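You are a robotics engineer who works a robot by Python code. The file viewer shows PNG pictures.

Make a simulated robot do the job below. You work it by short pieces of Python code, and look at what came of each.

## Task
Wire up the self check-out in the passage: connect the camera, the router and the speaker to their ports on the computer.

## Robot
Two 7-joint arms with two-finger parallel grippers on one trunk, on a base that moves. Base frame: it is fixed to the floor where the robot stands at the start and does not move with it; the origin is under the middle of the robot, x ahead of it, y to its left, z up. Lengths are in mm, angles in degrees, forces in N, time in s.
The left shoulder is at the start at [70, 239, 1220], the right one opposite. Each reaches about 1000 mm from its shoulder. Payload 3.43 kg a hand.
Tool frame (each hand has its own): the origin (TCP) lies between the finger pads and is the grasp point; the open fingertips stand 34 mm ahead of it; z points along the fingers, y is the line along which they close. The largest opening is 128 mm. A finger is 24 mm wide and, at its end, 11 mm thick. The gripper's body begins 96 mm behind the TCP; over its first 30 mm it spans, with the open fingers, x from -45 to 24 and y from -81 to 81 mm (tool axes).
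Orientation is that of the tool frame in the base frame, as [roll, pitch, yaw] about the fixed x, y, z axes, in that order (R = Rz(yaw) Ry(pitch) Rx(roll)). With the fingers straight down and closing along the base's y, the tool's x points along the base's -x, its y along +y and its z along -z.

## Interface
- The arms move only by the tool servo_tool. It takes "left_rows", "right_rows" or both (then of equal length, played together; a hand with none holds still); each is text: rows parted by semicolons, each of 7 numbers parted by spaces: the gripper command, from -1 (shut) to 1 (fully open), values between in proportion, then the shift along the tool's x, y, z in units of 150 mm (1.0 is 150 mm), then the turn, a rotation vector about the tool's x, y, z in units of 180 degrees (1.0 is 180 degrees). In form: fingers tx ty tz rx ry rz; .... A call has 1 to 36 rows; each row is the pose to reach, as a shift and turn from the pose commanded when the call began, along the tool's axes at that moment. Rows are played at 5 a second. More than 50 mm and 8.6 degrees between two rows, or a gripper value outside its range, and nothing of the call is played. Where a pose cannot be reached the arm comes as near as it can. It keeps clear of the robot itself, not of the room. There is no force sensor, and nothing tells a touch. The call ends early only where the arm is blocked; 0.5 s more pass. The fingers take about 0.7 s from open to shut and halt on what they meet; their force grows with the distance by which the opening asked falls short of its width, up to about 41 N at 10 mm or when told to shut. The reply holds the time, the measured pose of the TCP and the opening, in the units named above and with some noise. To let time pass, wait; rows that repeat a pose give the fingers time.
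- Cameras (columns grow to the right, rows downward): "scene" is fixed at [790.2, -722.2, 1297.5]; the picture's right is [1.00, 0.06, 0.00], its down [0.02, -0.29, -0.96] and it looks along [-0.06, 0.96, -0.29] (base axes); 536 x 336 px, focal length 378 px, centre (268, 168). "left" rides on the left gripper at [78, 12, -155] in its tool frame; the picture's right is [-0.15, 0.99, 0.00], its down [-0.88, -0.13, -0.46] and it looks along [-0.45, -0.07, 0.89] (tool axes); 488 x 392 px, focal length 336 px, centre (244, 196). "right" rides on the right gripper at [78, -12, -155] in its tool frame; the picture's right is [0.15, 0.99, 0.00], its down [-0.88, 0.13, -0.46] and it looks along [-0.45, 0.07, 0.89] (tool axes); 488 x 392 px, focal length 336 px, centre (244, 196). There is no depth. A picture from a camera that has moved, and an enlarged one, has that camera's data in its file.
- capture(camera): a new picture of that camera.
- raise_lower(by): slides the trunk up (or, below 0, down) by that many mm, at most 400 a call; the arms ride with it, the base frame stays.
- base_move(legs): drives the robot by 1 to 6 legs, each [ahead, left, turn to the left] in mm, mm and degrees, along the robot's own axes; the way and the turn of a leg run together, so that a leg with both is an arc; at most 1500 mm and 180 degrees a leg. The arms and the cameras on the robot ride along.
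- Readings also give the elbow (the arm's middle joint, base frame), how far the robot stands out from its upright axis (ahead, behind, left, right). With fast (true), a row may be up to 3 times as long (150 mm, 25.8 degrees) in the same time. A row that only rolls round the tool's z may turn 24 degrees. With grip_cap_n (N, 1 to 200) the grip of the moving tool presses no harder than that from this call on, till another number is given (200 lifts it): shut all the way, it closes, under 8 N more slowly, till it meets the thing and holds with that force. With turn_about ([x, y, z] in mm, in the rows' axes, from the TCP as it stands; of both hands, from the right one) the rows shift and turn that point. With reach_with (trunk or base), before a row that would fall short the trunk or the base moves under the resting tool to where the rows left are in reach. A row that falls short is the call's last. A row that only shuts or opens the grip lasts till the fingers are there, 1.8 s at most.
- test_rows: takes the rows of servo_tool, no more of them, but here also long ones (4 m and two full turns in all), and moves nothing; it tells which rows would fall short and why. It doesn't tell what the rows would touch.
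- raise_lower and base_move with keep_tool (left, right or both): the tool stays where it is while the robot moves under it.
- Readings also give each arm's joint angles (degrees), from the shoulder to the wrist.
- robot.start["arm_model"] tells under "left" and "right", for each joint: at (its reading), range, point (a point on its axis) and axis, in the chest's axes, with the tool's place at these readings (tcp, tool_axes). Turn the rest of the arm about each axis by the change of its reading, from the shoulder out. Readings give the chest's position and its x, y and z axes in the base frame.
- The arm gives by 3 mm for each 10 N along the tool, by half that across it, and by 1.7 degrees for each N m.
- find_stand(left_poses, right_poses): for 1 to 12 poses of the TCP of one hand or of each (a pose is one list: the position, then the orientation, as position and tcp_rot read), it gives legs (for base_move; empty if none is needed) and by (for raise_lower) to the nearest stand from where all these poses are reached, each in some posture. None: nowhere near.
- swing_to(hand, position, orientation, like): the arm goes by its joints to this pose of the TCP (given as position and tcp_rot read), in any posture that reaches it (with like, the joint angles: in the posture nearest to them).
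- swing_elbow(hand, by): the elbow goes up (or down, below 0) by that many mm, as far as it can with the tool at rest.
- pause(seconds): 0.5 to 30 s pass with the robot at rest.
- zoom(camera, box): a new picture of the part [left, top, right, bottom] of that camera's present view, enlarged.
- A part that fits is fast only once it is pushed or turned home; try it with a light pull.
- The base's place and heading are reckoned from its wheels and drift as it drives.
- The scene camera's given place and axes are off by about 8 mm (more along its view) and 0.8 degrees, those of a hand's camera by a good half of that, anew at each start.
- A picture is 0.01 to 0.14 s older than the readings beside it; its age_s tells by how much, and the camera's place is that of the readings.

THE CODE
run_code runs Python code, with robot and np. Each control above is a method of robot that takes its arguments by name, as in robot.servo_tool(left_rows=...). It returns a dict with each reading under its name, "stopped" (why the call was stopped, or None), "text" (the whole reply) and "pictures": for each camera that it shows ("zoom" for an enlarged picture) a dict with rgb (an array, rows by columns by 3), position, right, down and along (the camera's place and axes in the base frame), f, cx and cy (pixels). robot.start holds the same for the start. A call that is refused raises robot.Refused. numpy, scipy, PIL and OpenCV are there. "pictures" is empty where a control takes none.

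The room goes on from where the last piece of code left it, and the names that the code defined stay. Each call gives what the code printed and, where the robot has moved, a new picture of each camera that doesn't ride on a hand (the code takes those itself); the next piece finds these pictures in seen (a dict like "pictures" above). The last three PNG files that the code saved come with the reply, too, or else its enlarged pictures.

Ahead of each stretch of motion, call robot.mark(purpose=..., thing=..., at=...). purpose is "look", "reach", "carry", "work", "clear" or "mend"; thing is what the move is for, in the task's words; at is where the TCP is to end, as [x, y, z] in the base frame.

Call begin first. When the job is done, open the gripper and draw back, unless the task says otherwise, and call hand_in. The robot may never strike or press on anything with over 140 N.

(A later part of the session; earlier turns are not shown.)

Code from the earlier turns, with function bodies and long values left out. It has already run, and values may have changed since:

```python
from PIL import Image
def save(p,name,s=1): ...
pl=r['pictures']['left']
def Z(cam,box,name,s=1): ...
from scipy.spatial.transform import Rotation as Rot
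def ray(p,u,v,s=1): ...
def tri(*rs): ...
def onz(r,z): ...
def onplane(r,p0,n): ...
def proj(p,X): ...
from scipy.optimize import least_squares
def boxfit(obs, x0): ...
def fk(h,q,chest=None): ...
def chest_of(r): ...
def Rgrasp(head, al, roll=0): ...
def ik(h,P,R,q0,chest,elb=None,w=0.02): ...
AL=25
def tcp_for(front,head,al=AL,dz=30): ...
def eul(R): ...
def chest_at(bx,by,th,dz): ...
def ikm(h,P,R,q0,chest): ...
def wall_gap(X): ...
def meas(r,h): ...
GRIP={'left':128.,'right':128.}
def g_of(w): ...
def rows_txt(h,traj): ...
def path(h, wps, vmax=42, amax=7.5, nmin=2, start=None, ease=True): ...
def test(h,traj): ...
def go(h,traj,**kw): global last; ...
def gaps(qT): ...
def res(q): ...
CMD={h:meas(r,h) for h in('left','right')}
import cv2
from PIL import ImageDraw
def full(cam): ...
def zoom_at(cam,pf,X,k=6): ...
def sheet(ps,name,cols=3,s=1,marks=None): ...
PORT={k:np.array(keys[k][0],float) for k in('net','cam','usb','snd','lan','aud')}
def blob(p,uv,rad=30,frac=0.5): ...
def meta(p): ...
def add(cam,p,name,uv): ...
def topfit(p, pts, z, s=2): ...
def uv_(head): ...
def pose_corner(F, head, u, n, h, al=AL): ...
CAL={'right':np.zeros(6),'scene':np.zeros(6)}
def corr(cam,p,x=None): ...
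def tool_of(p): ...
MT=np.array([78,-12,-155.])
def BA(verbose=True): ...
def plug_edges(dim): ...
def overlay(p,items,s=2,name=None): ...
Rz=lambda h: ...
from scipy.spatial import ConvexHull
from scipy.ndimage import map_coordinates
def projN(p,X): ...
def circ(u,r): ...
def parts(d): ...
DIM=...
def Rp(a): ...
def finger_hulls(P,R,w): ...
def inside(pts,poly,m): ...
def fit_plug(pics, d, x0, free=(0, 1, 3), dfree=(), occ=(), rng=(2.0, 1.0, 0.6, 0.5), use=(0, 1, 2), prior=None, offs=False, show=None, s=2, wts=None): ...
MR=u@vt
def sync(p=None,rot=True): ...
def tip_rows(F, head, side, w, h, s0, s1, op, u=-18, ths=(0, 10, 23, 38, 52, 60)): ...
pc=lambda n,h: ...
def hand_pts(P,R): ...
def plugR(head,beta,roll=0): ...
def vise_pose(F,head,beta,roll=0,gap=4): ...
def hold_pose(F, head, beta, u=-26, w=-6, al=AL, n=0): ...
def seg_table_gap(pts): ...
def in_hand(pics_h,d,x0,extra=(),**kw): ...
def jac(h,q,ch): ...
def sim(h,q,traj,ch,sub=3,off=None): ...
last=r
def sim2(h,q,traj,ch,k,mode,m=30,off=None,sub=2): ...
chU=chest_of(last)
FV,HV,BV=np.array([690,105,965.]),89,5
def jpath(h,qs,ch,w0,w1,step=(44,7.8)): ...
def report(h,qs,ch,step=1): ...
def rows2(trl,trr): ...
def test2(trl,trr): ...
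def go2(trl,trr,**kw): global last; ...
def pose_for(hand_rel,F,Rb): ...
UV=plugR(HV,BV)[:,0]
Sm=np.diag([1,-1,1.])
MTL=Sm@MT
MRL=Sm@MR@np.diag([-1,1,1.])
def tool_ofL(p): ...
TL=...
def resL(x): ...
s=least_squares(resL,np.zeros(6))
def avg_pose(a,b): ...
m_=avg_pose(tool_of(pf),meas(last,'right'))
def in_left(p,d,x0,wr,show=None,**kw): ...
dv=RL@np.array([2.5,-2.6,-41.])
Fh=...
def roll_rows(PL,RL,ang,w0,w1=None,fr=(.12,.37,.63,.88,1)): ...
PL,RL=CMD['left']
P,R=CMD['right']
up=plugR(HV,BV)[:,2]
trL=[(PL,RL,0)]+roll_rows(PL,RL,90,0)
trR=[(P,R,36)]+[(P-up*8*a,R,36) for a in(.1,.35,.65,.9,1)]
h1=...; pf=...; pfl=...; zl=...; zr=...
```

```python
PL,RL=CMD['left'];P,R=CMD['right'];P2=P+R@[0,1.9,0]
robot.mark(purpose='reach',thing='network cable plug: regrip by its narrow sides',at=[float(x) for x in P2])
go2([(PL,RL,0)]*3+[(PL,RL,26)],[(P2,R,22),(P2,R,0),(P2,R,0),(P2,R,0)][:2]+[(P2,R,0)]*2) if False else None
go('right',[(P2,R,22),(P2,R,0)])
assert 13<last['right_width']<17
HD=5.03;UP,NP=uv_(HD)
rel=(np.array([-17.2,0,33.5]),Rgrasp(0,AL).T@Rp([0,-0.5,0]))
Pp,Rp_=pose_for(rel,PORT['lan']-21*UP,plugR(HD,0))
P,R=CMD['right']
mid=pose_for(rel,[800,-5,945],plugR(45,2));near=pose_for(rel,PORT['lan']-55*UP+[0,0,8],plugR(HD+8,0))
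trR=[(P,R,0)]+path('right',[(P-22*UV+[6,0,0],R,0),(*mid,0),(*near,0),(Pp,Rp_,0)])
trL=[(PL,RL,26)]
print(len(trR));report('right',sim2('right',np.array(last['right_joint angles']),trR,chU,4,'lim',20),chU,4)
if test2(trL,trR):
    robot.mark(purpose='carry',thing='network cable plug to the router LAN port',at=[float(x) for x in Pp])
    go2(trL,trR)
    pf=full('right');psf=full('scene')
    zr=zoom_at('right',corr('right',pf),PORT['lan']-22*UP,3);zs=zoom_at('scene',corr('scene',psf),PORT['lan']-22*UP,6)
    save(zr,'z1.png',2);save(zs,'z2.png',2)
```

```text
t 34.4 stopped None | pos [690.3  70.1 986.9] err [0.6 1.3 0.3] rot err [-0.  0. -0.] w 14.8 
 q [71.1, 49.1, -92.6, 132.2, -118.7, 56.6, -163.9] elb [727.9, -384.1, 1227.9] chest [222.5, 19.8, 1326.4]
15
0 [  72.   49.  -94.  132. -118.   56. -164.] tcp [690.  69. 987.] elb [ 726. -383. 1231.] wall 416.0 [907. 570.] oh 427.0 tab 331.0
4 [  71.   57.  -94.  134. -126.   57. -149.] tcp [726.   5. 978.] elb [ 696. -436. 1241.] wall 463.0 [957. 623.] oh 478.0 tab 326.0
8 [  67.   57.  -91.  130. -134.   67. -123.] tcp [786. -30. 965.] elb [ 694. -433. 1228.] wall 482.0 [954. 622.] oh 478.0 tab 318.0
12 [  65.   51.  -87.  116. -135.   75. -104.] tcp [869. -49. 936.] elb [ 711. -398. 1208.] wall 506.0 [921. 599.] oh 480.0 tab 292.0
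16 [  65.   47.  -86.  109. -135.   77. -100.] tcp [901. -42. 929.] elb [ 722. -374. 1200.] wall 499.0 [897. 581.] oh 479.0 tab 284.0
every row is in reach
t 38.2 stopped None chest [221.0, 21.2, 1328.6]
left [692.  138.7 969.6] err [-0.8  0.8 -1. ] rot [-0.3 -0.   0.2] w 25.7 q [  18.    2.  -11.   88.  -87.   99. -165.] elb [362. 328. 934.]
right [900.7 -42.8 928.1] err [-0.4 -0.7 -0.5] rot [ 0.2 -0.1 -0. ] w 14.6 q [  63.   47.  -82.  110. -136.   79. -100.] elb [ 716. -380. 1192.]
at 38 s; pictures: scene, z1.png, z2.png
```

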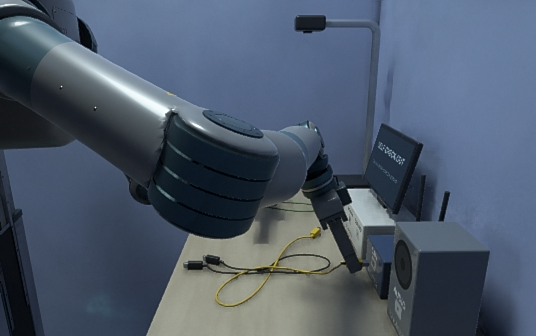

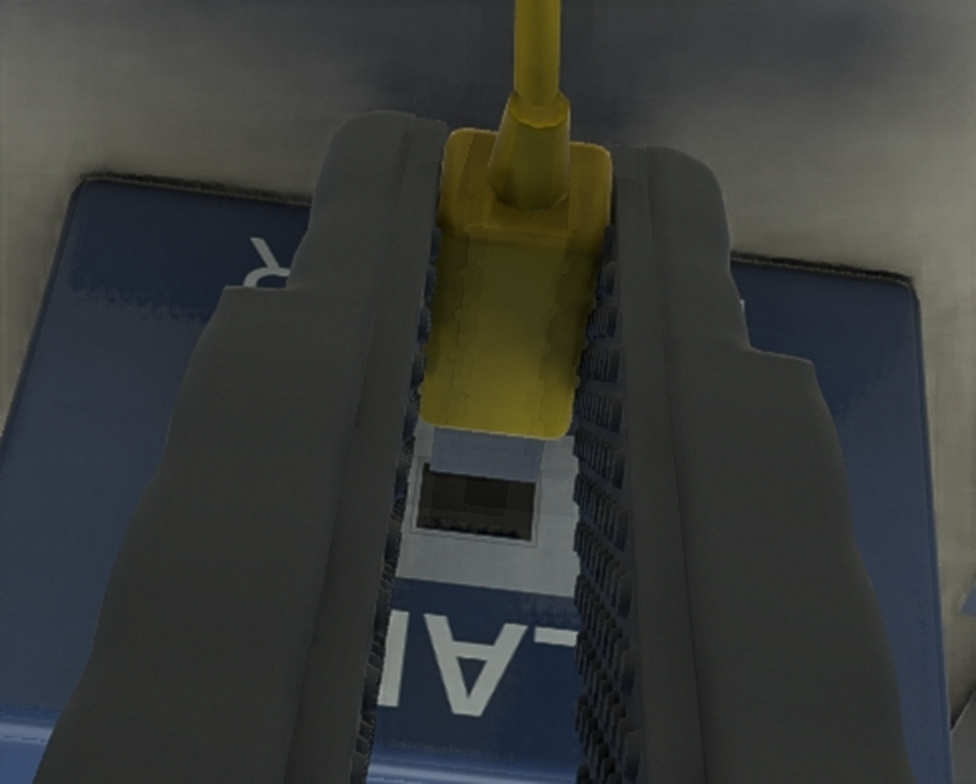

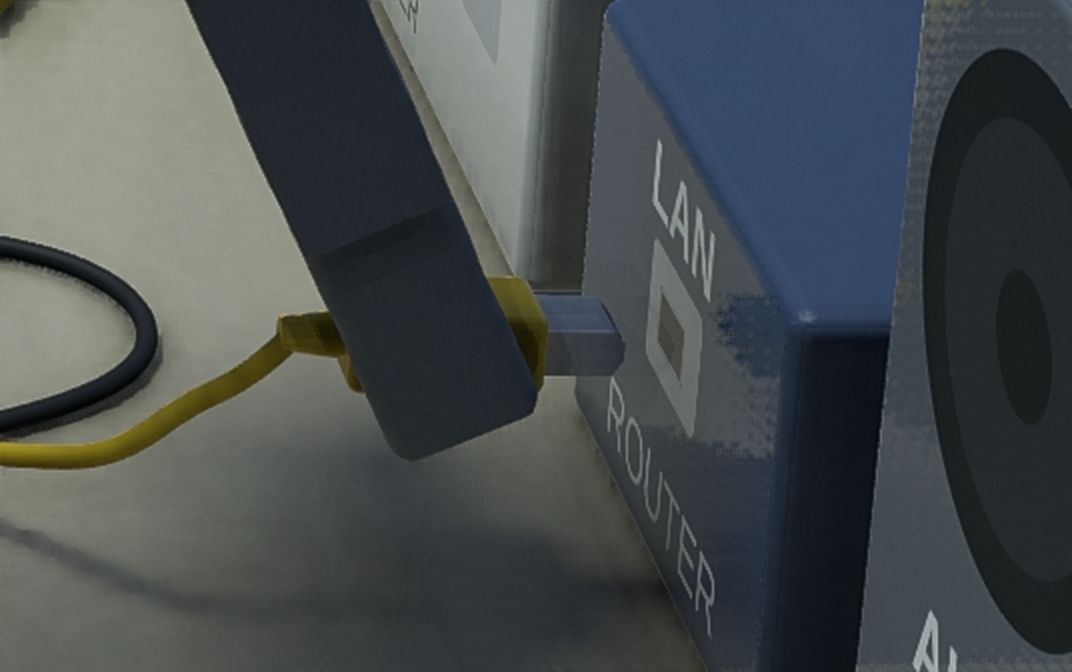

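```python
PSZ=dict(lan=(13.4,9.4),net=(13.4,9.4),cam=(13.9,6.1),usb=(13.9,6.1),snd=(5,5),aud=(5,5))
def fit_port(pics,k,occ,X0,size_free=False,rng=(2.5,1.2,.6,.4)):
    X=np.array(X0,float);sz=np.array(PSZ[k]);Zv=np.array([0,0,1.])
    if k in('snd','aud'):
        a=np.linspace(0,2*np.pi,32,endpoint=False);L=np.c_[np.cos(a),np.sin(a)];T=np.c_[-np.sin(a),np.cos(a)]
    else:
        t=np.linspace(-.8,.8,12);L=np.r_[np.c_[t,-np.ones(12)],np.c_[np.ones(12),t],np.c_[-t,np.ones(12)],np.c_[-np.ones(12),-t]];T=np.repeat([[1,0],[0,1],[-1,0],[0,-1]],12,0)
    pts=lambda X,sz,L:X+(L[:,:1]*sz[0]/2)*NP+(L[:,1:]*sz[1]/2)*Zv
    for rg_ in rng:
        M=[]
        for p in pics:
            g=cv2.GaussianBlur(p['rgb'].astype(np.float32).mean(2),(0,0),.7);sc=p['f']/((X-p['position'])@p['along'])
            a=projN(p,pts(X,sz,L));b=projN(p,pts(X,sz,L+.01*T));t=(b-a)/np.linalg.norm(b-a,axis=1)[:,None];n=np.c_[t[:,1],-t[:,0]]
            n*=np.sign(((a-a.mean(0))*n).sum(1))[:,None];ok=np.ones(len(a),bool)
            for o in occ: ok&=~inside(a,projN(p,o),0.35*sc)
            h=max(2.5,rg_*sc);ss=np.arange(-h-1,h+1.01,.25);Q=a[:,None]+ss[None,:,None]*n[:,None]
            pr_=map_coordinates(g,[Q[...,1]-.5,Q[...,0]-.5],order=1,mode='nearest');G=(pr_[:,8:]-pr_[:,:-8])*np.exp(-.25*(ss[4:-4]/h)**2);i=G.argmax(1);ok&=(G.max(1)>4)&(i>0)&(i<G.shape[1]-1)
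            M.append((p,L[ok],n[ok],(a+ss[4:-4][i][:,None]*n)[ok],sc))
        def res(v):
            s_=v[3:] if size_free else sz
            return np.concatenate([((projN(p,pts(v[:3],s_,l))-E)*n).sum(1)/sc for p,l,n,E,sc in M]+[(v[:3]-X0)*.02])
        s=least_squares(res,np.r_[X,sz] if size_free else X,loss='cauchy',f_scale=max(.1,rg_/4));X=s.x[:3]
        if size_free: sz=s.x[3:]
    return X,sz,[len(m[1]) for m in M],float(np.median(np.abs(s.fun))),[m[3] for m in M]
def shift_cam(p,X,X_own):
    q=dict(p);o,=[np.array(p['position'])];d=(X_own-o)/np.linalg.norm(X_own-o);e=X-X_own;q['position']=o+e-d*(e@d);return q
def align(k,kind,rel,show='z1.png',pfs=None,free=(0,1,2,3,4,5)):
    pf=full('right');psf=full('scene');P,R=tool_of(pf);F0=P+R@rel[0];Rb=R@rel[1];e=Rot.from_matrix(Rb).as_euler('xyz',degrees=True)[::-1]
    zr=zoom_at('right',corr('right',pf),F0-7*UP,3.3);z6=zoom_at('right',corr('right',pf),(PORT[k]+F0)/2,6);zs=zoom_at('scene',corr('scene',psf),F0-5*UP,6)
    qr,q6,qs=corr('right',zr),corr('right',z6),corr('scene',zs);fh=finger_hulls(P,R,last['right_width'])
    x,d,e1,_=fit_plug([qr,q6,qs],DIM[kind],[*F0,*e],free=free,occ=fh,rng=(3,2,1,.6),prior=(3,3,3,2,2,2))
    occ=fh+[x[:3]+q@Rp(x[3:]).T for q in parts(DIM[kind])]
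    X,sz,n,e2,E=fit_port([q6,qs],k,occ,PORT[k])
    # make both cameras agree on the port, then refit the plug
    qs2=shift_cam(qs,X,fit_port([qs],k,occ,X,rng=(1,.5))[0]);Xh=fit_port([q6],k,occ,X,rng=(1,.5))[0];q62=shift_cam(q6,X,Xh);qr2=shift_cam(qr,X,Xh)
    x,d,e1,_=fit_plug([qr2,q62,qs2],DIM[kind],x,free=free,occ=fh,rng=(1,.6,.5),prior=(3,3,3,2,2,2))
    Rb=Rp(x[3:]);tip=x[:3]+Rb[:,0]*DIM[kind]['tl'];B=np.c_[UP,NP,[0,0,1]]
    print('port',X,'vs stored',X-PORT[k],n,round(e2,3),'| plug ypr',x[3:],'res',round(e1,3),'in tool',R.T@(x[:3]-P))
    print('tip - port (u,n,z)',np.round(B.T@(tip-X),2).tolist(),' front - port',np.round(B.T@(x[:3]-X),2).tolist(),' tool-cmd',P-CMD['right'][0])
    ims=[]
    for p,Ei in((q62,E[0]),(qs2,E[1])):
        s=1.6 if p is q62 else 1.7;im=Image.fromarray(p['rgb'].astype(np.uint8));im=im.resize((int(im.width*s),int(im.height*s)),Image.LANCZOS);dr=ImageDraw.Draw(im)
        for q in parts(DIM[kind]):
            P2=projN(p,x[:3]+q@Rb.T)*s;hv=ConvexHull(P2).vertices;dr.line([tuple(P2[i]) for i in list(hv)+[hv[0]]],fill=(255,0,0))
        for e_ in Ei*s: dr.ellipse([e_[0]-1,e_[1]-1,e_[0]+1,e_[1]+1],fill=(0,255,255))
        ims.append({'rgb':np.array(im)})
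    sheet(ims,show,cols=2)
    return dict(X=X,x=x,tip=B.T@(tip-X),front=B.T@(x[:3]-X),rel=(R.T@(x[:3]-P),R.T@Rb),q6=z6,qs=zs,B=B,P=P,R=R)
A=align('lan','y',rel)
```

```text
port [951.8 -36.7 904.6] vs stored [ 0.3  1.  -0.7] [36, 48] 0.047 | plug ypr [ 5.4  0.5 -0.4] res 0.099 in tool [-17.2   0.   32.6]
tip - port (u,n,z) [-8.82, -0.14, 0.37]  front - port [-21.91, -0.23, 0.48]  tool-cmd [-0.2  0.6 -1.1]
at 38 s; pictures: z1.png
```

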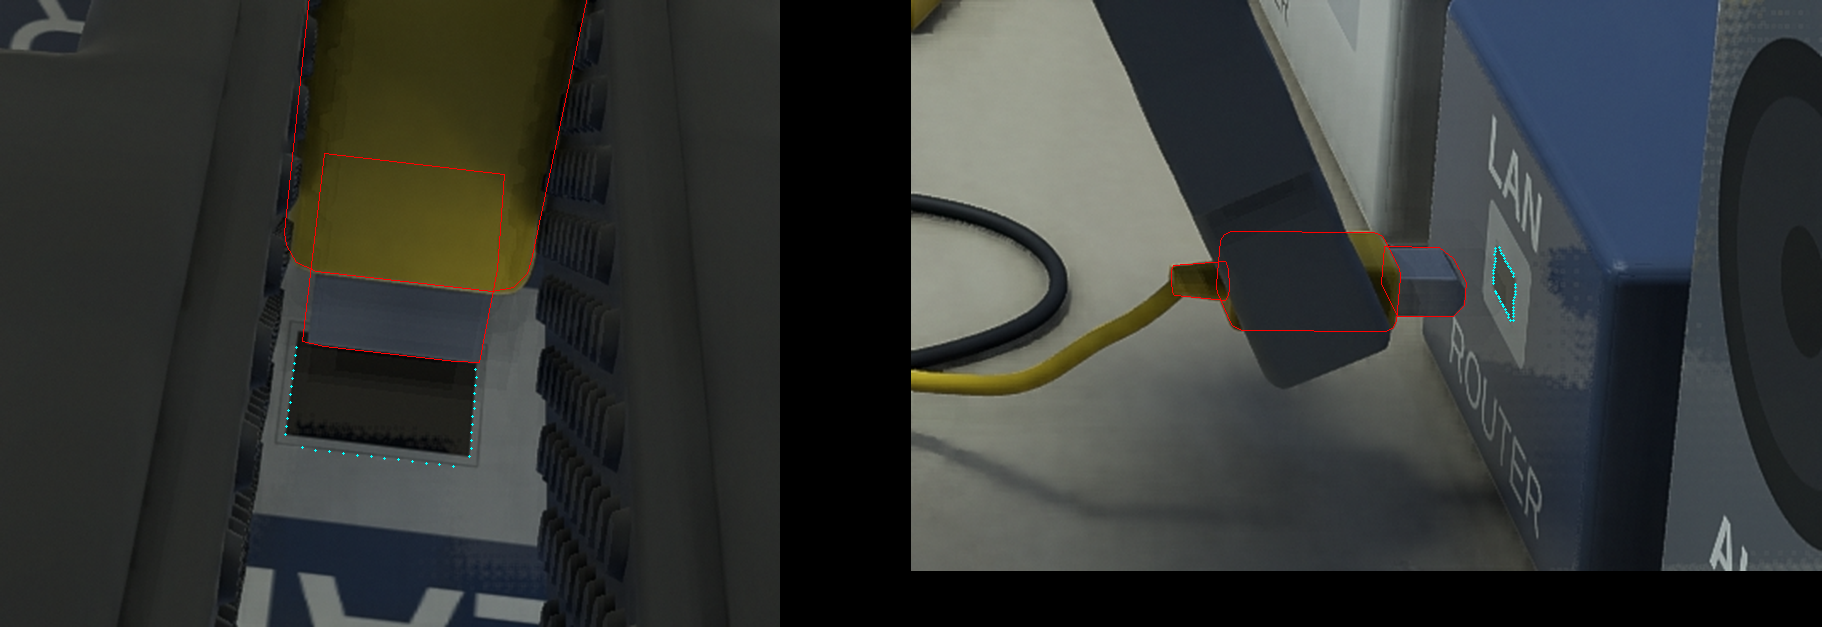

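```python
import inspect
_fit_port=fit_port
def fit_port(pics,k,occ,X0,**kw):
    pp=[]
    for p in pics:
        q=dict(p);q['rgb']=60*np.log(p['rgb'].astype(np.float32)+6);pp.append(q)
    kw.setdefault('rng',(3,2,1.4,.6));return _fit_port(pp,k,occ,X0,**kw)
A=align('lan','y',A['rel'])
def push_rows(A,extra=1.5,w=0):
    P,R=CMD['right'];B=A['B'];lat=B@[0,-A['tip'][1],-A['tip'][2]];g=-A['tip'][0];D=-A['front'][0]+extra
    ds=[g*.45,g-1.5]+list(np.linspace(g+1.2,D,5))
    return [(P+lat+UP*d,R,w) for d in ds]
if abs(A['tip'][1])<1.5 and abs(A['tip'][2])<1.5:
    tr=push_rows(A)
    robot.mark(purpose='work',thing='network cable plug into the router LAN port',at=[float(x) for x in tr[-1][0]])
    go('right',tr)
    pf=full('right');psf=full('scene')
    zr=zoom_at('right',corr('right',pf),PORT['lan']-12*UP,4);zs=zoom_at('scene',corr('scene',psf),PORT['lan']-22*UP,6)
    print(A['B'].T@(tool_of(pf)[0]-CMD['right'][0]))
    save(zr,'z2.png',2);save(zs,'z3.png',2)
```

```text
port [951.8 -36.7 904.4] vs stored [ 0.4  1.  -0.9] [35, 46] 0.093 | plug ypr [ 5.4  0.4 -0.4] res 0.113 in tool [-17.2   0.   32.8]
tip - port (u,n,z) [-8.8, -0.14, 0.44]  front - port [-21.9, -0.23, 0.53]  tool-cmd [-0.2  0.6 -1.1]
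t 40.2 stopped None | pos [919.1 -40.1 929.1] err [-5.3 -0.2  0.9] rot err [-0.   0.4 -0. ] w 14.7 
 q [63.4, 46.2, -82.0, 106.2, -134.4, 77.7, -103.4] elb [717.9, -369.1, 1192.9] chest [219.1, 19.7, 1329.3]
[-3.4 -0.  -0.2]
at 40 s; pictures: scene, z1.png, z2.png, z3.png
```

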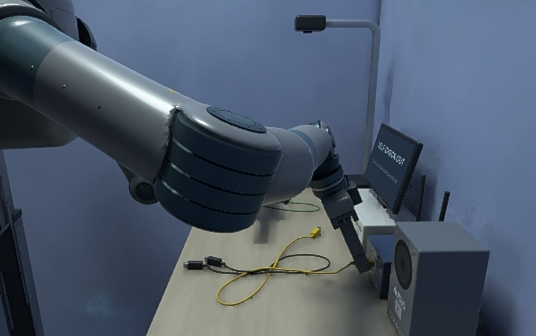

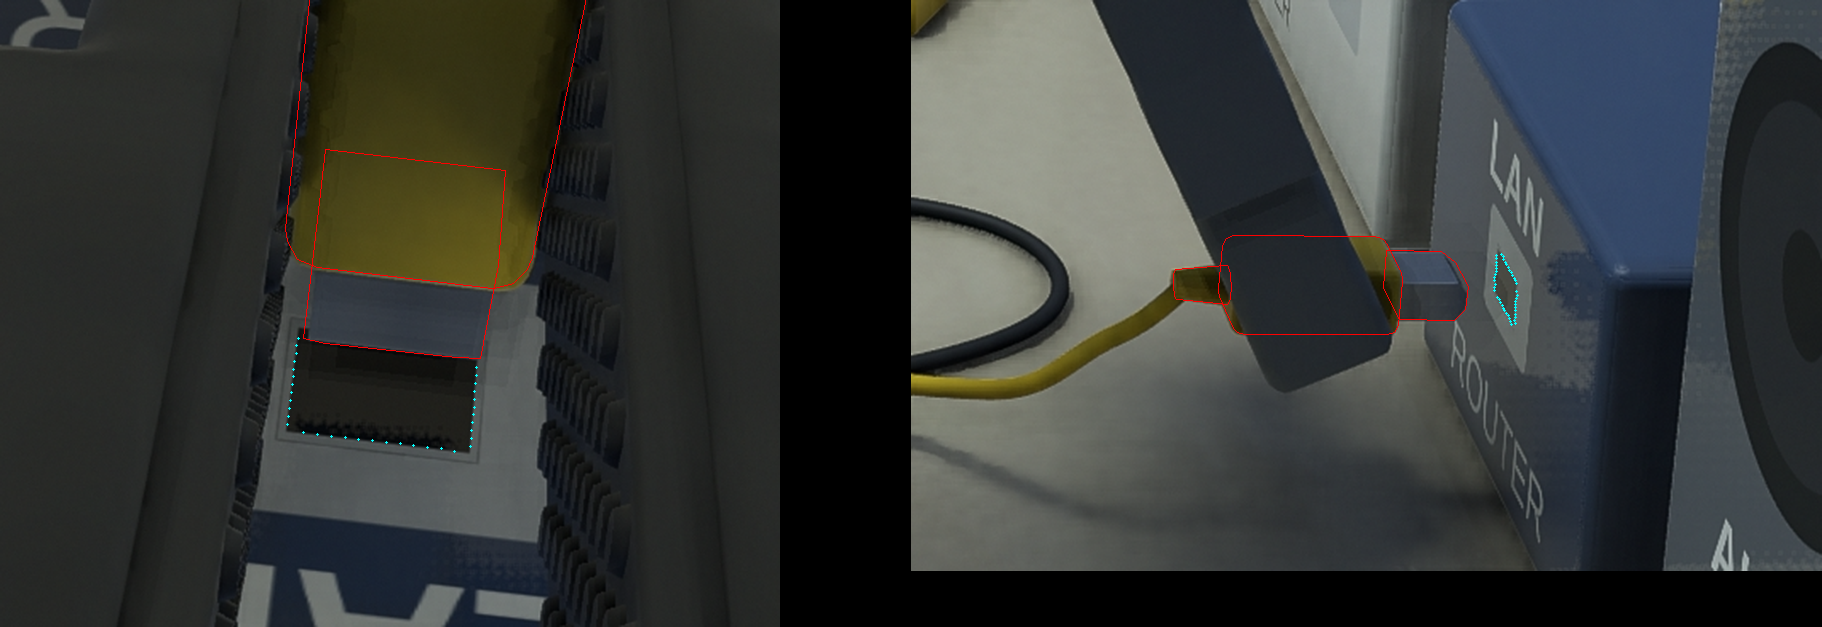

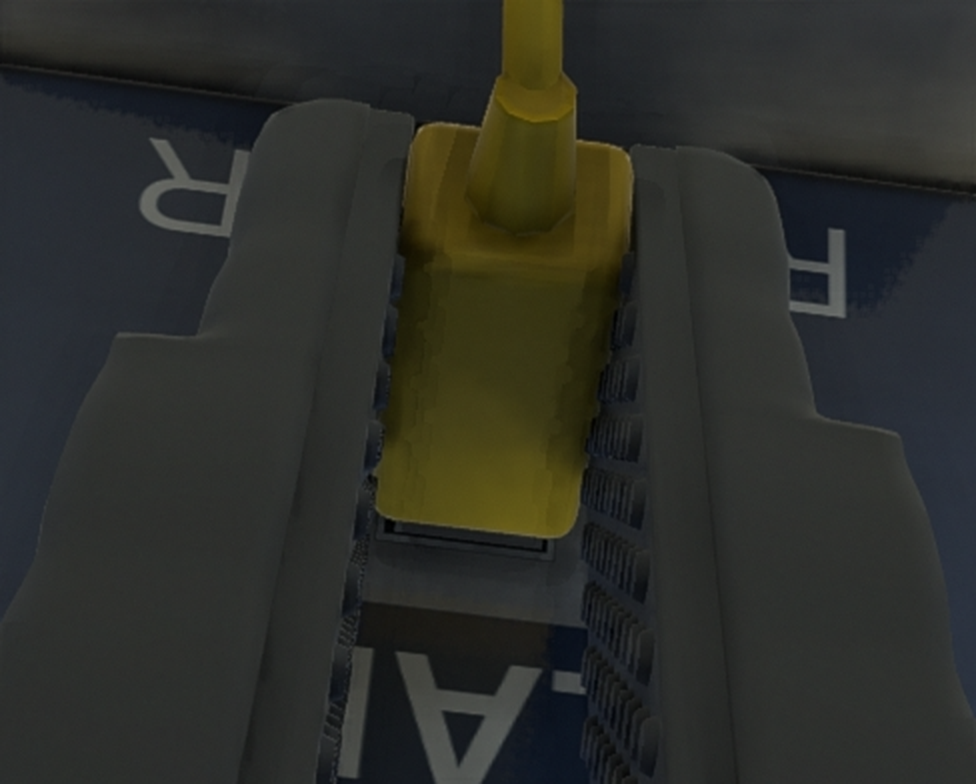

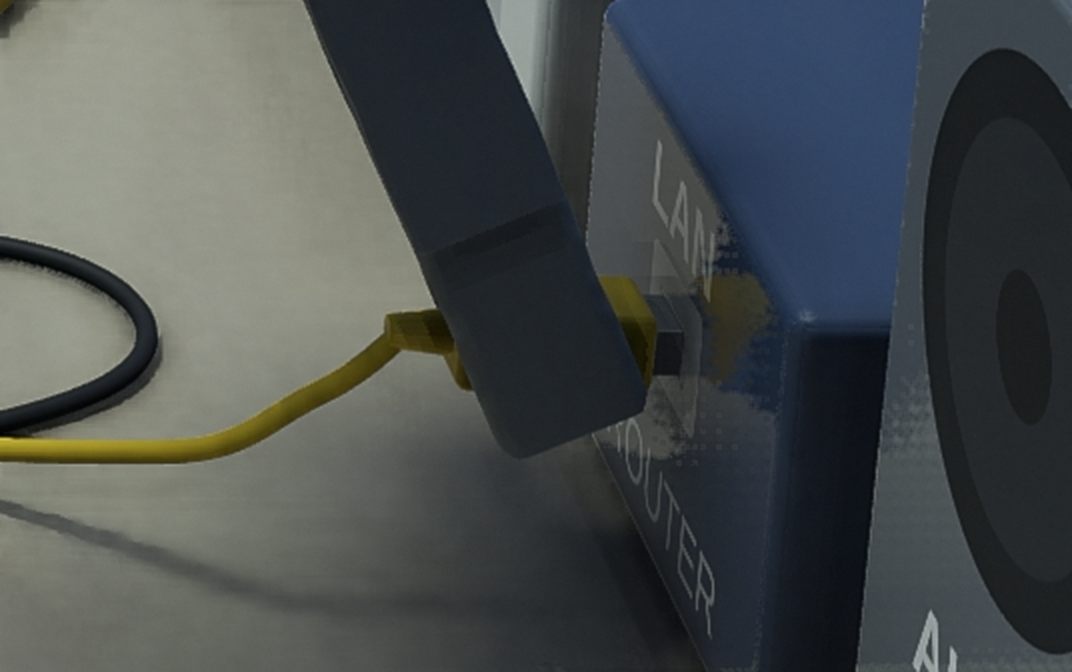

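```python
def depth(k,kind,A,show=None):
    # plug's advance since the alignment picture, from the fixed scene camera
    psf=full('scene');zs=zoom_at('scene',corr('scene',psf),PORT[k]-22*UP,6);pf=full('right');P,R=tool_of(pf)
    x0=A['x'].copy();x0[:3]=A['x'][:3]+(P-A['P']) if GRIP['right']<5 else A['X']-2*UP
    fh=finger_hulls(P,R,last['right_width']);qs=corr('scene',zs)
    face=A['X']+np.array([u*UP+n*NP+[0,0,z] for u in(0,20) for n in(-1,1) for z in(-30,30)])
    x=fit_plug([qs],DIM[kind],x0,free=(0,2),occ=fh+[face],rng=(3,2,1,.6),use=(0,2),show=show,s=2)[0]
    xr=fit_plug([corr('scene',A['qs'])],DIM[kind],A['x'],free=(0,2),occ=finger_hulls(A['P'],A['R'],last['right_width']),rng=(2,1,.6),use=(0,2))[0]
    g=A['front'][0]+(x[:3]-xr[:3])@UP
    print('front - face %.2f'%g,'dz %.2f'%(x[2]-xr[2]),'tool-cmd',A['B'].T@(P-CMD['right'][0]),A['B'].T@(meas(last,'right')[0]-CMD['right'][0]));return g
depth('lan','y',A)
P,R=CMD['right'];tr=[(P+UP*d,R,0) for d in(1.5,3)]
robot.mark(purpose='work',thing='network cable plug: press home in the LAN port',at=[float(x) for x in tr[-1][0]])
go('right',tr)
depth('lan','y',A,'z1.png')
```

```text
front - face -4.53 dz 0.63 tool-cmd [-3.4 -0.  -0.2] [-5.3  0.3  0.9]
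t 40.9 stopped None | pos [922.9 -41.1 927.4] err [-4.5 -1.4 -0.8] rot err [-0.   0.3 -0.1] w 14.7 
 q [63.6, 46.0, -81.9, 105.6, -134.2, 77.5, -103.7] elb [722.6, -365.3, 1190.7] chest [221.2, 19.9, 1328.5]
front - face -0.82 dz 1.18 tool-cmd [-4.3 -0.8 -0.4] [-4.6 -1.  -0.8]
at 41 s; pictures: scene, z1.png
```

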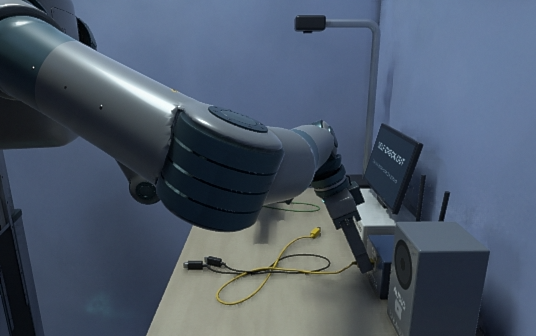

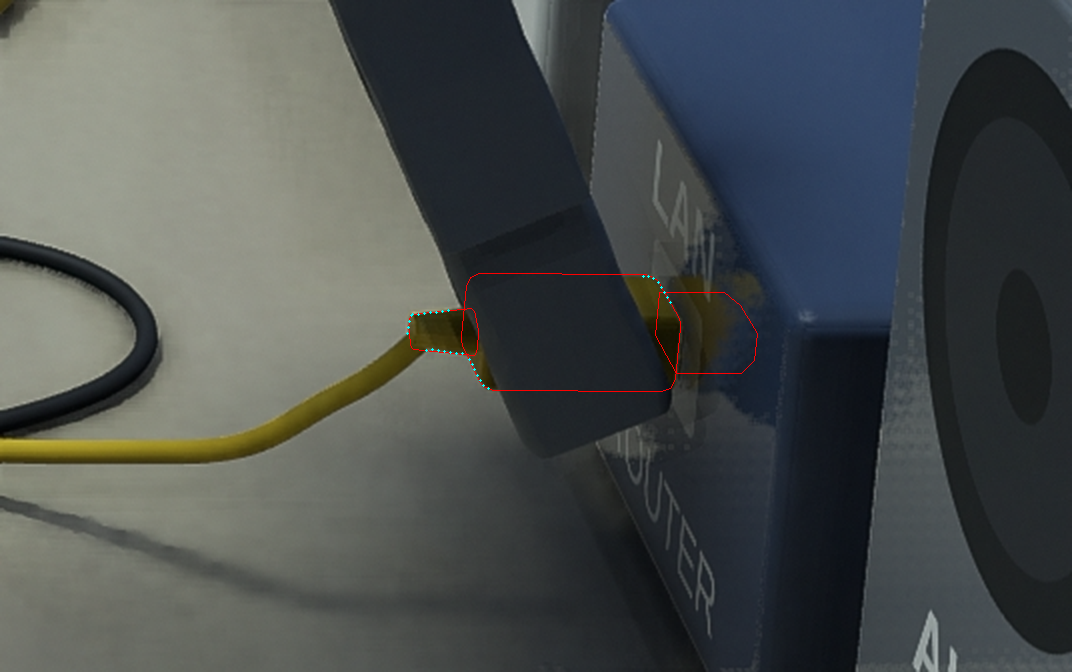

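```python
P,R=CMD['right']
go('right',[(P+UP*2,R,0)])
g1=depth('lan','y',A)
P,R=CMD['right'];lag=(A['P']-CMD['right'][0])@UP+(g1-A['front'][0]);print('lag',lag)
```

```text
t 41.4 stopped None | pos [923.3 -41.  927.5] err [-6.1 -1.5 -0.7] rot err [-0.   0.4 -0.1] w 14.7 
 q [63.6, 45.9, -81.9, 105.2, -134.0, 77.4, -103.9] elb [721.0, -367.7, 1191.2] chest [218.6, 19.7, 1328.3]
front - face -0.24 dz 1.30 tool-cmd [-5.9 -0.9 -0.1] [-6.2 -1.  -0.7]
lag -6.921742002518478
at 41 s; pictures: scene, 155_zoom.png
```

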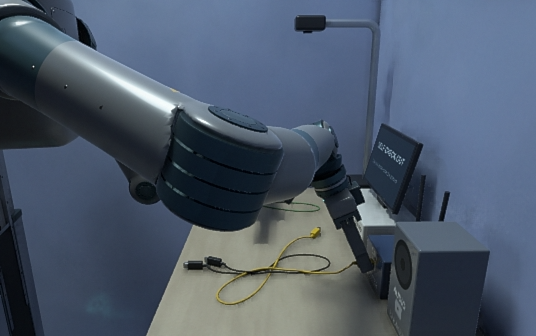

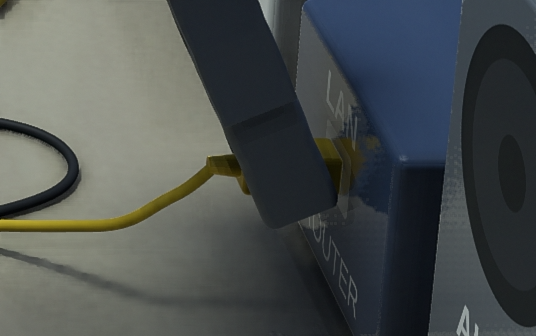

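```python
P,R=CMD['right'];tr=[(P-UP*d,R,0) for d in(4,8.4)]
robot.mark(purpose='work',thing='network cable plug: light pull to check the fit',at=[float(x) for x in tr[-1][0]])
go('right',tr)
g2=depth('lan','y',A,'z1.png')
psf=full('scene');zs=robot.zoom(camera='scene',box=[170,210,390,320])['pictures']['zoom'];save(zs,'z2.png',2.5)
sy2=zoom_at('scene',corr('scene',psf),[848,165,868],6)
x,d,e,off=fit_plug([corr('scene',sy2)],DIM['y'],[855.8,179.9,867.4,65,0,90],free=(0,1,3),rng=(6,4,2,1,.6),show='z3.png');print(x,e)
```

```text
t 42.1 stopped None | pos [923.  -41.  927.1] err [ 2.  -0.8 -1.1] rot err [ 0.  -0.2 -0. ] w 14.7 
 q [63.4, 46.3, -81.9, 106.4, -135.1, 77.7, -103.0] elb [724.3, -369.1, 1192.8] chest [222.7, 20.5, 1328.1]
front - face -0.20 dz 1.10 tool-cmd [ 3.5 -1.  -0.3] [ 1.9 -0.9 -1.1]
[855.8 179.6 867.4  64.6   0.   90. ] 0.07822707013387015
at 42 s; pictures: scene, z1.png, z2.png, z3.png
```

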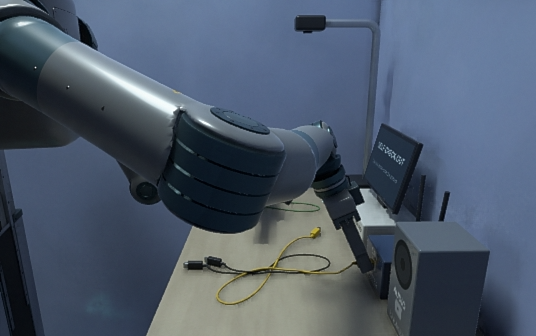

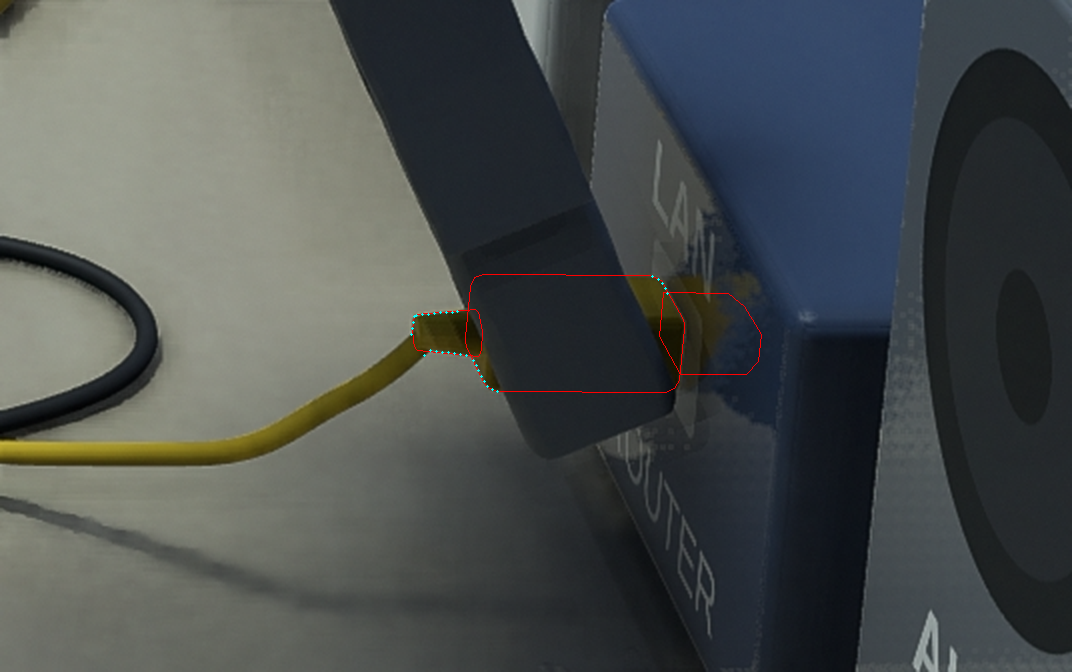

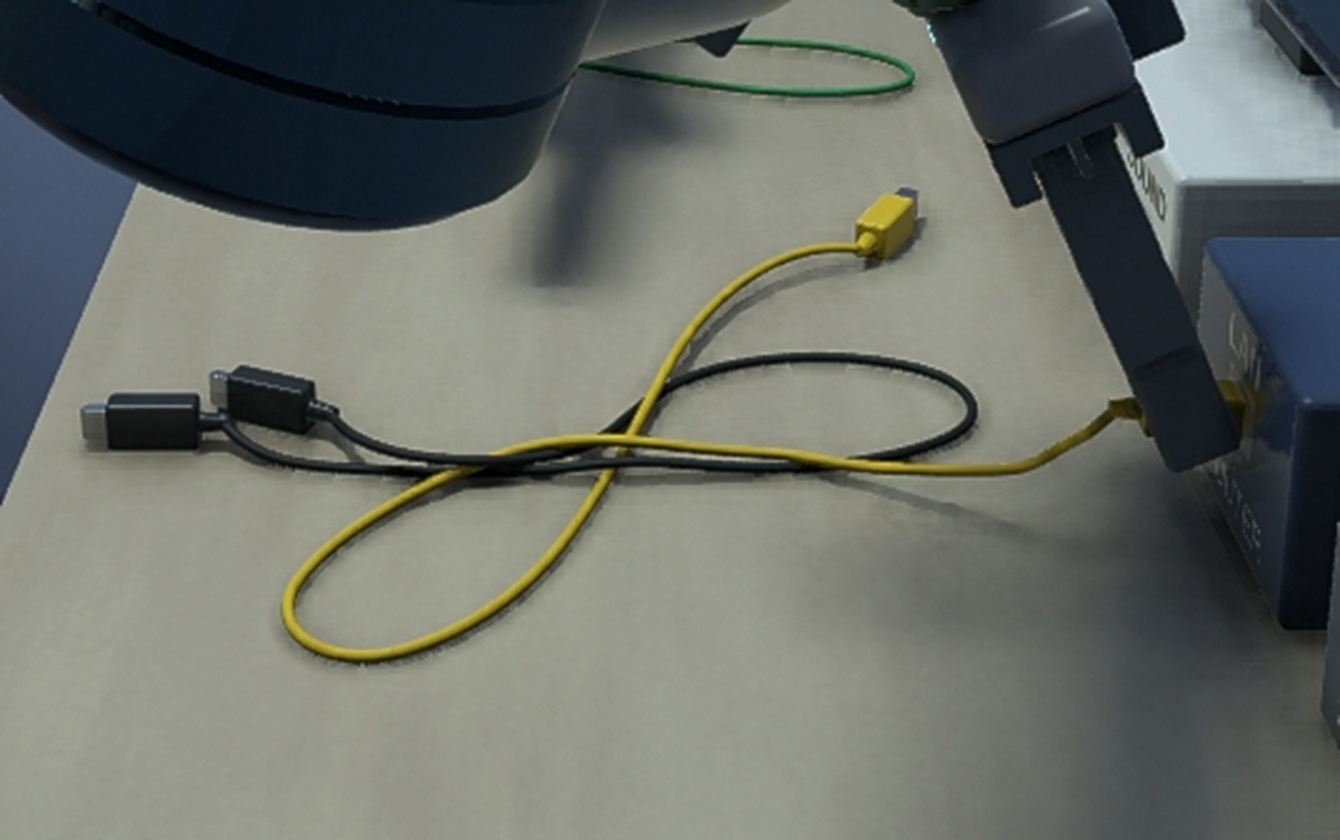

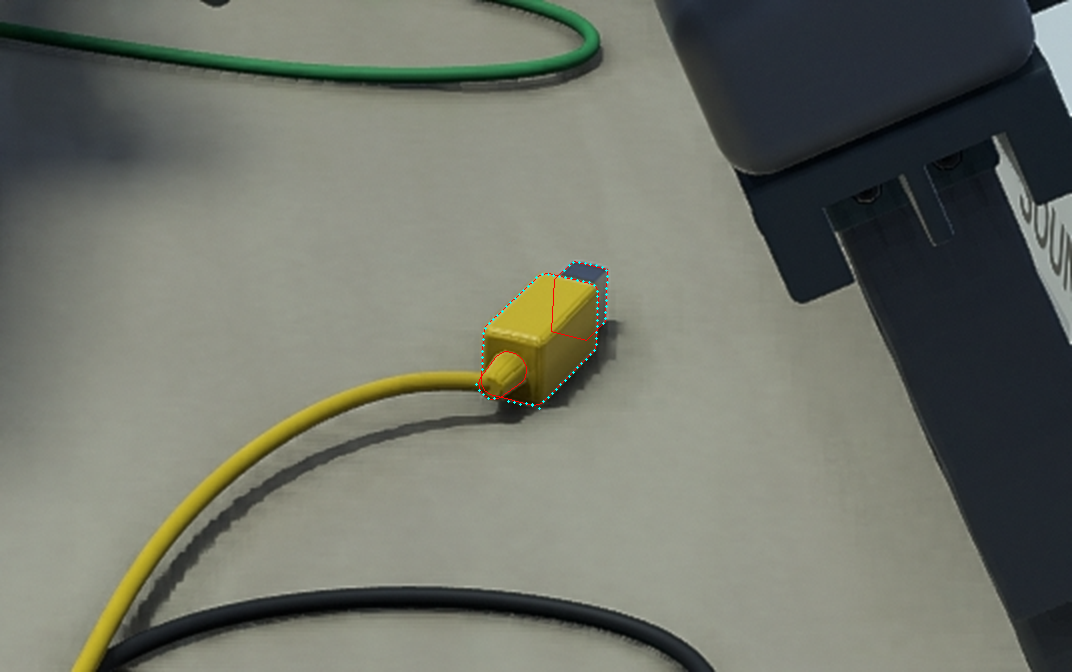

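```python
P,R=CMD['right'];P=P+UP*1.5
F=np.array([855.6,179.5,867.3]);hd=64.9
Pg,Rg=pose_corner(F,hd,-26,0,3)
tr1=[(P,R,34)]+path('right',[(P-R[:,2]*45,R,34),(np.array([862,50,985.]),Rgrasp(32,AL),34),(Pg-Rg[:,2]*10+[0,0,32],Rg,34),(Pg,Rg,32)],start=(P,R,34),vmax=36)
tr1[-1:]=[(Pg+[0,0,1.5],Rg,32),(Pg,Rg,28)]
print(len(tr1));report('right',sim2('right',np.array(last['right_joint angles']),tr1,chU,2,'lim',20),chU,4)
r=test('right',tr1)
if 'fall short' not in r['text']:
    robot.mark(purpose='reach',thing='network cable plug (second end)',at=[float(x) for x in Pg])
    go('right',tr1)
    pf=full('right');z=zoom_at('right',corr('right',pf),F+[-5,-12,0],3)
    h1=in_hand([z],DIM['y'],[*F,hd,0,90],free=(0,1,2,3),rng=(3,2,1,.6),show='z1.png',prior=(3,3,1,3,3,3))
    psf=full('scene');save(zoom_at('scene',corr('scene',psf),PORT['lan']-22*UP,6),'z2.png',2)
```

```text
15
0 [  63.   46.  -82.  105. -135.   77. -104.] tcp [923. -40. 928.] elb [ 721. -367. 1190.] wall 499.0 [890. 581.] oh 481.0 tab 284.0
4 [  67.   47.  -82.  115. -131.   80. -110.] tcp [882. -13. 980.] elb [ 726. -374. 1212.] wall 470.0 [897. 571.] oh 427.0 tab 335.0
8 [  70.   38.  -85.  111. -126.   71. -131.] tcp [851.  97. 977.] elb [ 751. -310. 1208.] wall 362.0 [835. 501.] oh 369.0 tab 331.0
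12 [  67.   32.  -89.  100. -122.   59. -154.] tcp [842. 152. 910.] elb [ 752. -268. 1180.] wall 321.0 [794. 468.] oh 395.0 tab 265.0
16 [  66.   32.  -90.   99. -123.   58. -155.] tcp [843. 153. 898.] elb [ 751. -266. 1176.] wall 321.0 [792. 468.] oh 404.0 tab 253.0
every row is in reach
t 45.5 stopped None | pos [842.9 155.  899.1] err [-0.2  2.2  0.9] rot err [-0. -0.  0.] w 27.7 
 q [66.0, 31.9, -89.2, 99.7, -123.3, 59.1, -153.8] elb [749.7, -266.0, 1175.1] chest [221.8, 20.5, 1328.9]
plug [855.9 178.3 868.6  64.8   0.   90. ] res 0.037 in tool [-11.9  -1.5  39.3]
at 46 s; pictures: scene, z1.png, z2.png
```

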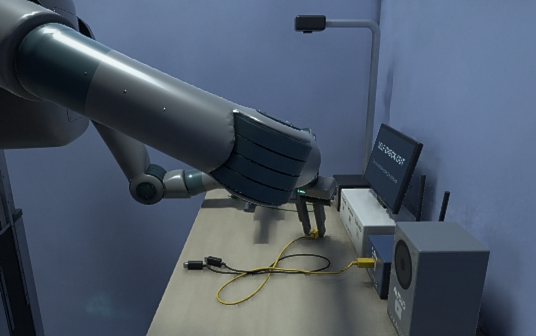

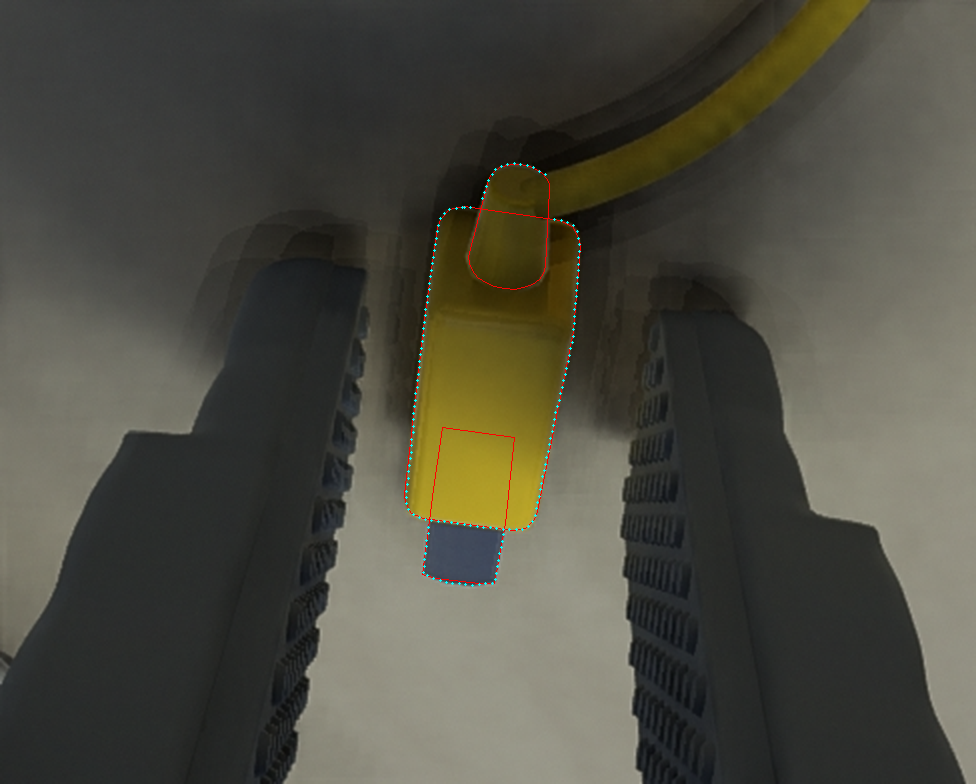

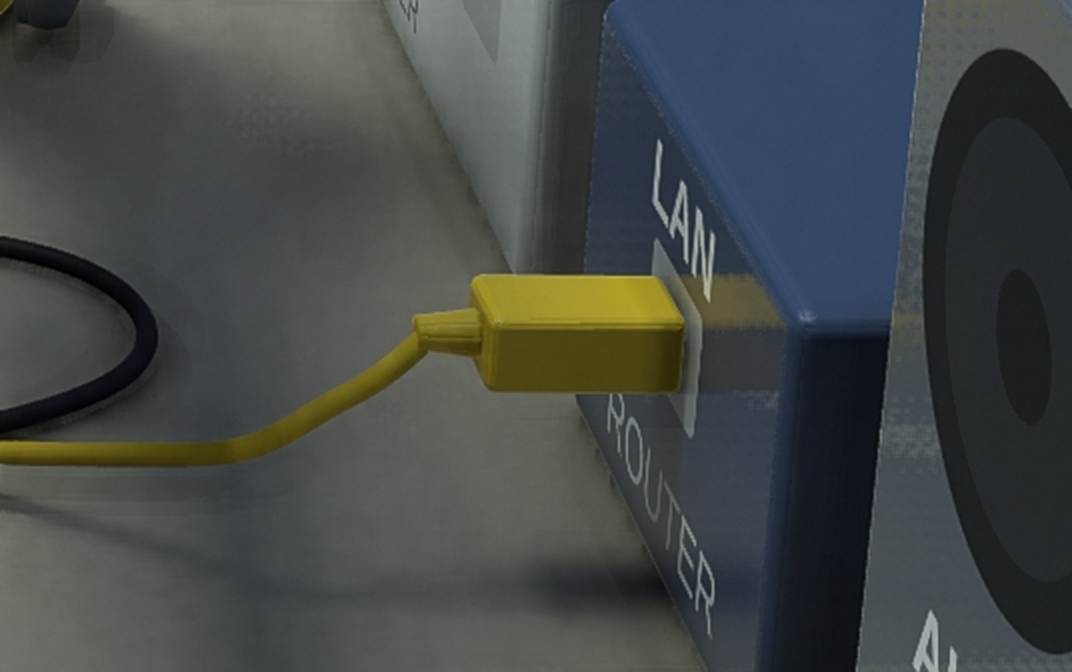

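```python
P,R=CMD['right'];U,N=uv_(64.9);P2=P-2*U-1.4*N
go('right',[(P2,R,20),(P2,R,0)])
pf=full('right');z=zoom_at('right',corr('right',pf),F+[-5,-12,0],3)
h1=in_hand([z],DIM['y'],[*F,hd,0,90],free=(0,1,2,3,4,5),rng=(3,2,1,.6),prior=(3,3,1,3,3,3))
assert 11<last['right_width']<14
PL,RL=CMD['left'];RL0=RL@Rot.from_euler('z',-90,degrees=True).as_matrix()
Fh=PL+RL0@[0,0,38]+[0,0,0.5];Rb=plugR(HV,BV,90)
rel1=(h1[0]*[1,0,1],Rgrasp(0,AL).T@Rp([0,0,90]))
Ph,Rh=pose_for(rel1,Fh-2*UV,Rb)
trR=path('right',[(P2+[-8,-25,60],R,0),(Ph-40*UV+[45,0,0],Rgrasp(82,AL+4),0),(Ph-24*UV+[2,0,0],Rh,0),(Ph,Rh,0)],vmax=30)
trL=roll_rows(PL,RL,-90,26,30);trL=[(PL,RL,26)]*2+trL
print(len(trR),Ph)
if test2(trL,trR):
    robot.mark(purpose='carry',thing='network cable plug: metal tip into the left fingers',at=[float(x) for x in Ph])
    go2(trL,trR)
    pf=full('right');pfl=full('left')
    zr=zoom_at('right',corr('right',pf),Fh-12*UV,3);zl=zoom_at('left',corr('left',pfl),Fh,3)
    h1=in_hand([zr],DIM['y'],[*(Fh-2*UV),HV,-BV,90],free=(0,1,2,3,4,5),rng=(3,2,1,.6),prior=(3,3,3,3,3,3))
    x=in_left(zl,DIM['y'],h1[2],12.5,show='z1.png',free=(0,1,2),rng=(4,3,2,1,.6),use=(0,1),prior=(3,1,3,3,3,3))
    PLm,RLm=tool_ofL(pfl);print('by right arm',RLm.T@(h1[2][:3]-PLm))
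```

```text
t 46.3 stopped None | pos [842.5 151.1 898.8] err [-1.   0.7  0.6] rot err [-0. -0.  0.] w 12.5 
 q [65.9, 32.3, -89.2, 99.9, -123.3, 59.0, -153.9] elb [751.0, -269.4, 1174.4] chest [221.8, 20.3, 1328.9]
plug [854.7 177.1 870.2  65.5  -0.5  90.2] res 0.034 in tool [-13.2   0.   38.6]
12 [691.4  67.3 994.5]
every row is in reach
t 49.2 stopped None chest [221.4, 20.9, 1327.5]
left [691.5 138.9 970.5] err [-1.3  1.  -0.1] rot [-0.3 -0.   0.3] w 29.9 q [ 19.   7. -17.  88. -82.  93. -76.] elb [360. 360. 935.]
right [692.5  67.3 994.3] err [ 1.1  0.  -0.2] rot [ 0.   0.1 -0.1] w 12.9 q [  70.   49.  -89.  133. -117.   59. -165.] elb [ 722. -386. 1224.]
plug [691.2 100.3 968.   89.   -6.4  89.4] res 0.053 in tool [-14.2  -0.1  40.3]
plug (left cam) [693.3 101.3 967.9  89.   -6.4  89.4] 0.105 in left tool [ 1.2 -2.  38.4]
by right arm [ 1.4  0.  39.3]
at 49 s; pictures: scene, z1.png
```

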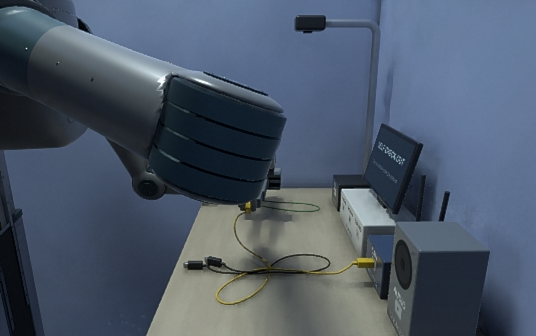

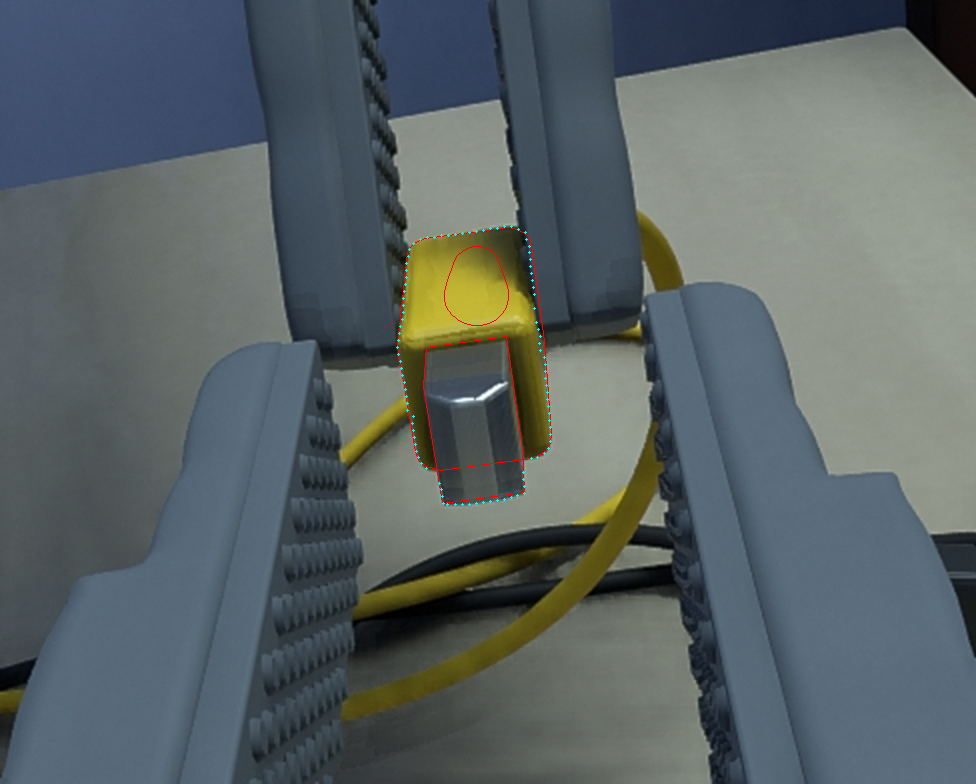

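```python
def turn_in_vise(dl,kind,wmin,wmax,head,beta,ang=90,drop=8,op=36):
    PL,RL=CMD['left'];PL=PL+RL@np.array(dl)
    robot.mark(purpose='reach',thing='plug: left hand takes its metal tip',at=[float(x) for x in PL])
    go('left',[(PL,RL,16),(PL,RL,0)])
    assert wmin<last['left_width']<wmax
    P,R=CMD['right'];up=plugR(head,beta)[:,2]
    trL=[(PL,RL,0)]+roll_rows(PL,RL,ang,0);trR=[(P,R,op)]+[(P-up*drop*a,R,op) for a in(.1,.35,.65,.9,1)]
    assert test2(trL,trR)
    robot.mark(purpose='work',thing='plug: quarter turn to match the port',at=[float(x) for x in PL])
    go2(trL,trR)
    pf=full('right');Fh=PL+RL@[0,0,38];Ub=plugR(head,beta)[:,0]
    zr=zoom_at('right',corr('right',pf),Fh-12*Ub,3)
    return in_hand([zr],DIM[kind],[*Fh,head,-beta,0],free=(0,1,2,3,4,5),rng=(4,3,2,1,.6),prior=(3,3,3,3,3,3),use=(0,2),show='z1.png')
h1=turn_in_vise([1.2,-1.7,0.8],'y',5.5,8.5,HV,BV)
```

```text
t 50.1 stopped None | pos [691.4 138.9 969.9] err [-3.1  2.  -1.9] rot err [-0.2  0.1  0.4] w 6.6 
 q [19.5, 6.6, -16.8, 88.1, -82.2, 93.2, -75.3] elb [358.0, 361.4, 936.0] chest [221.4, 20.7, 1327.5]
every row is in reach
t 52.2 stopped None chest [222.1, 19.3, 1328.5]
left [691.9 138.8 969.9] err [-2.6  1.9 -1.9] rot [ 0.  -0.1  0.1] w 6.6 q [  19.    4.  -14.   88.  -85.   96. -165.] elb [359. 347. 937.]
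right [692.4  67.2 985.6] err [ 1.  -0.8 -0.9] rot [ 0.2 -0.  -0.1] w 35.7 q [  69.   49.  -90.  132. -118.   58. -166.] elb [ 722. -386. 1218.]
plug [692.5 101.1 966.8  89.7  -6.8   0. ] res 0.047 in tool [-18.7   0.8  34.4]
at 52 s; pictures: scene, z1.png
```

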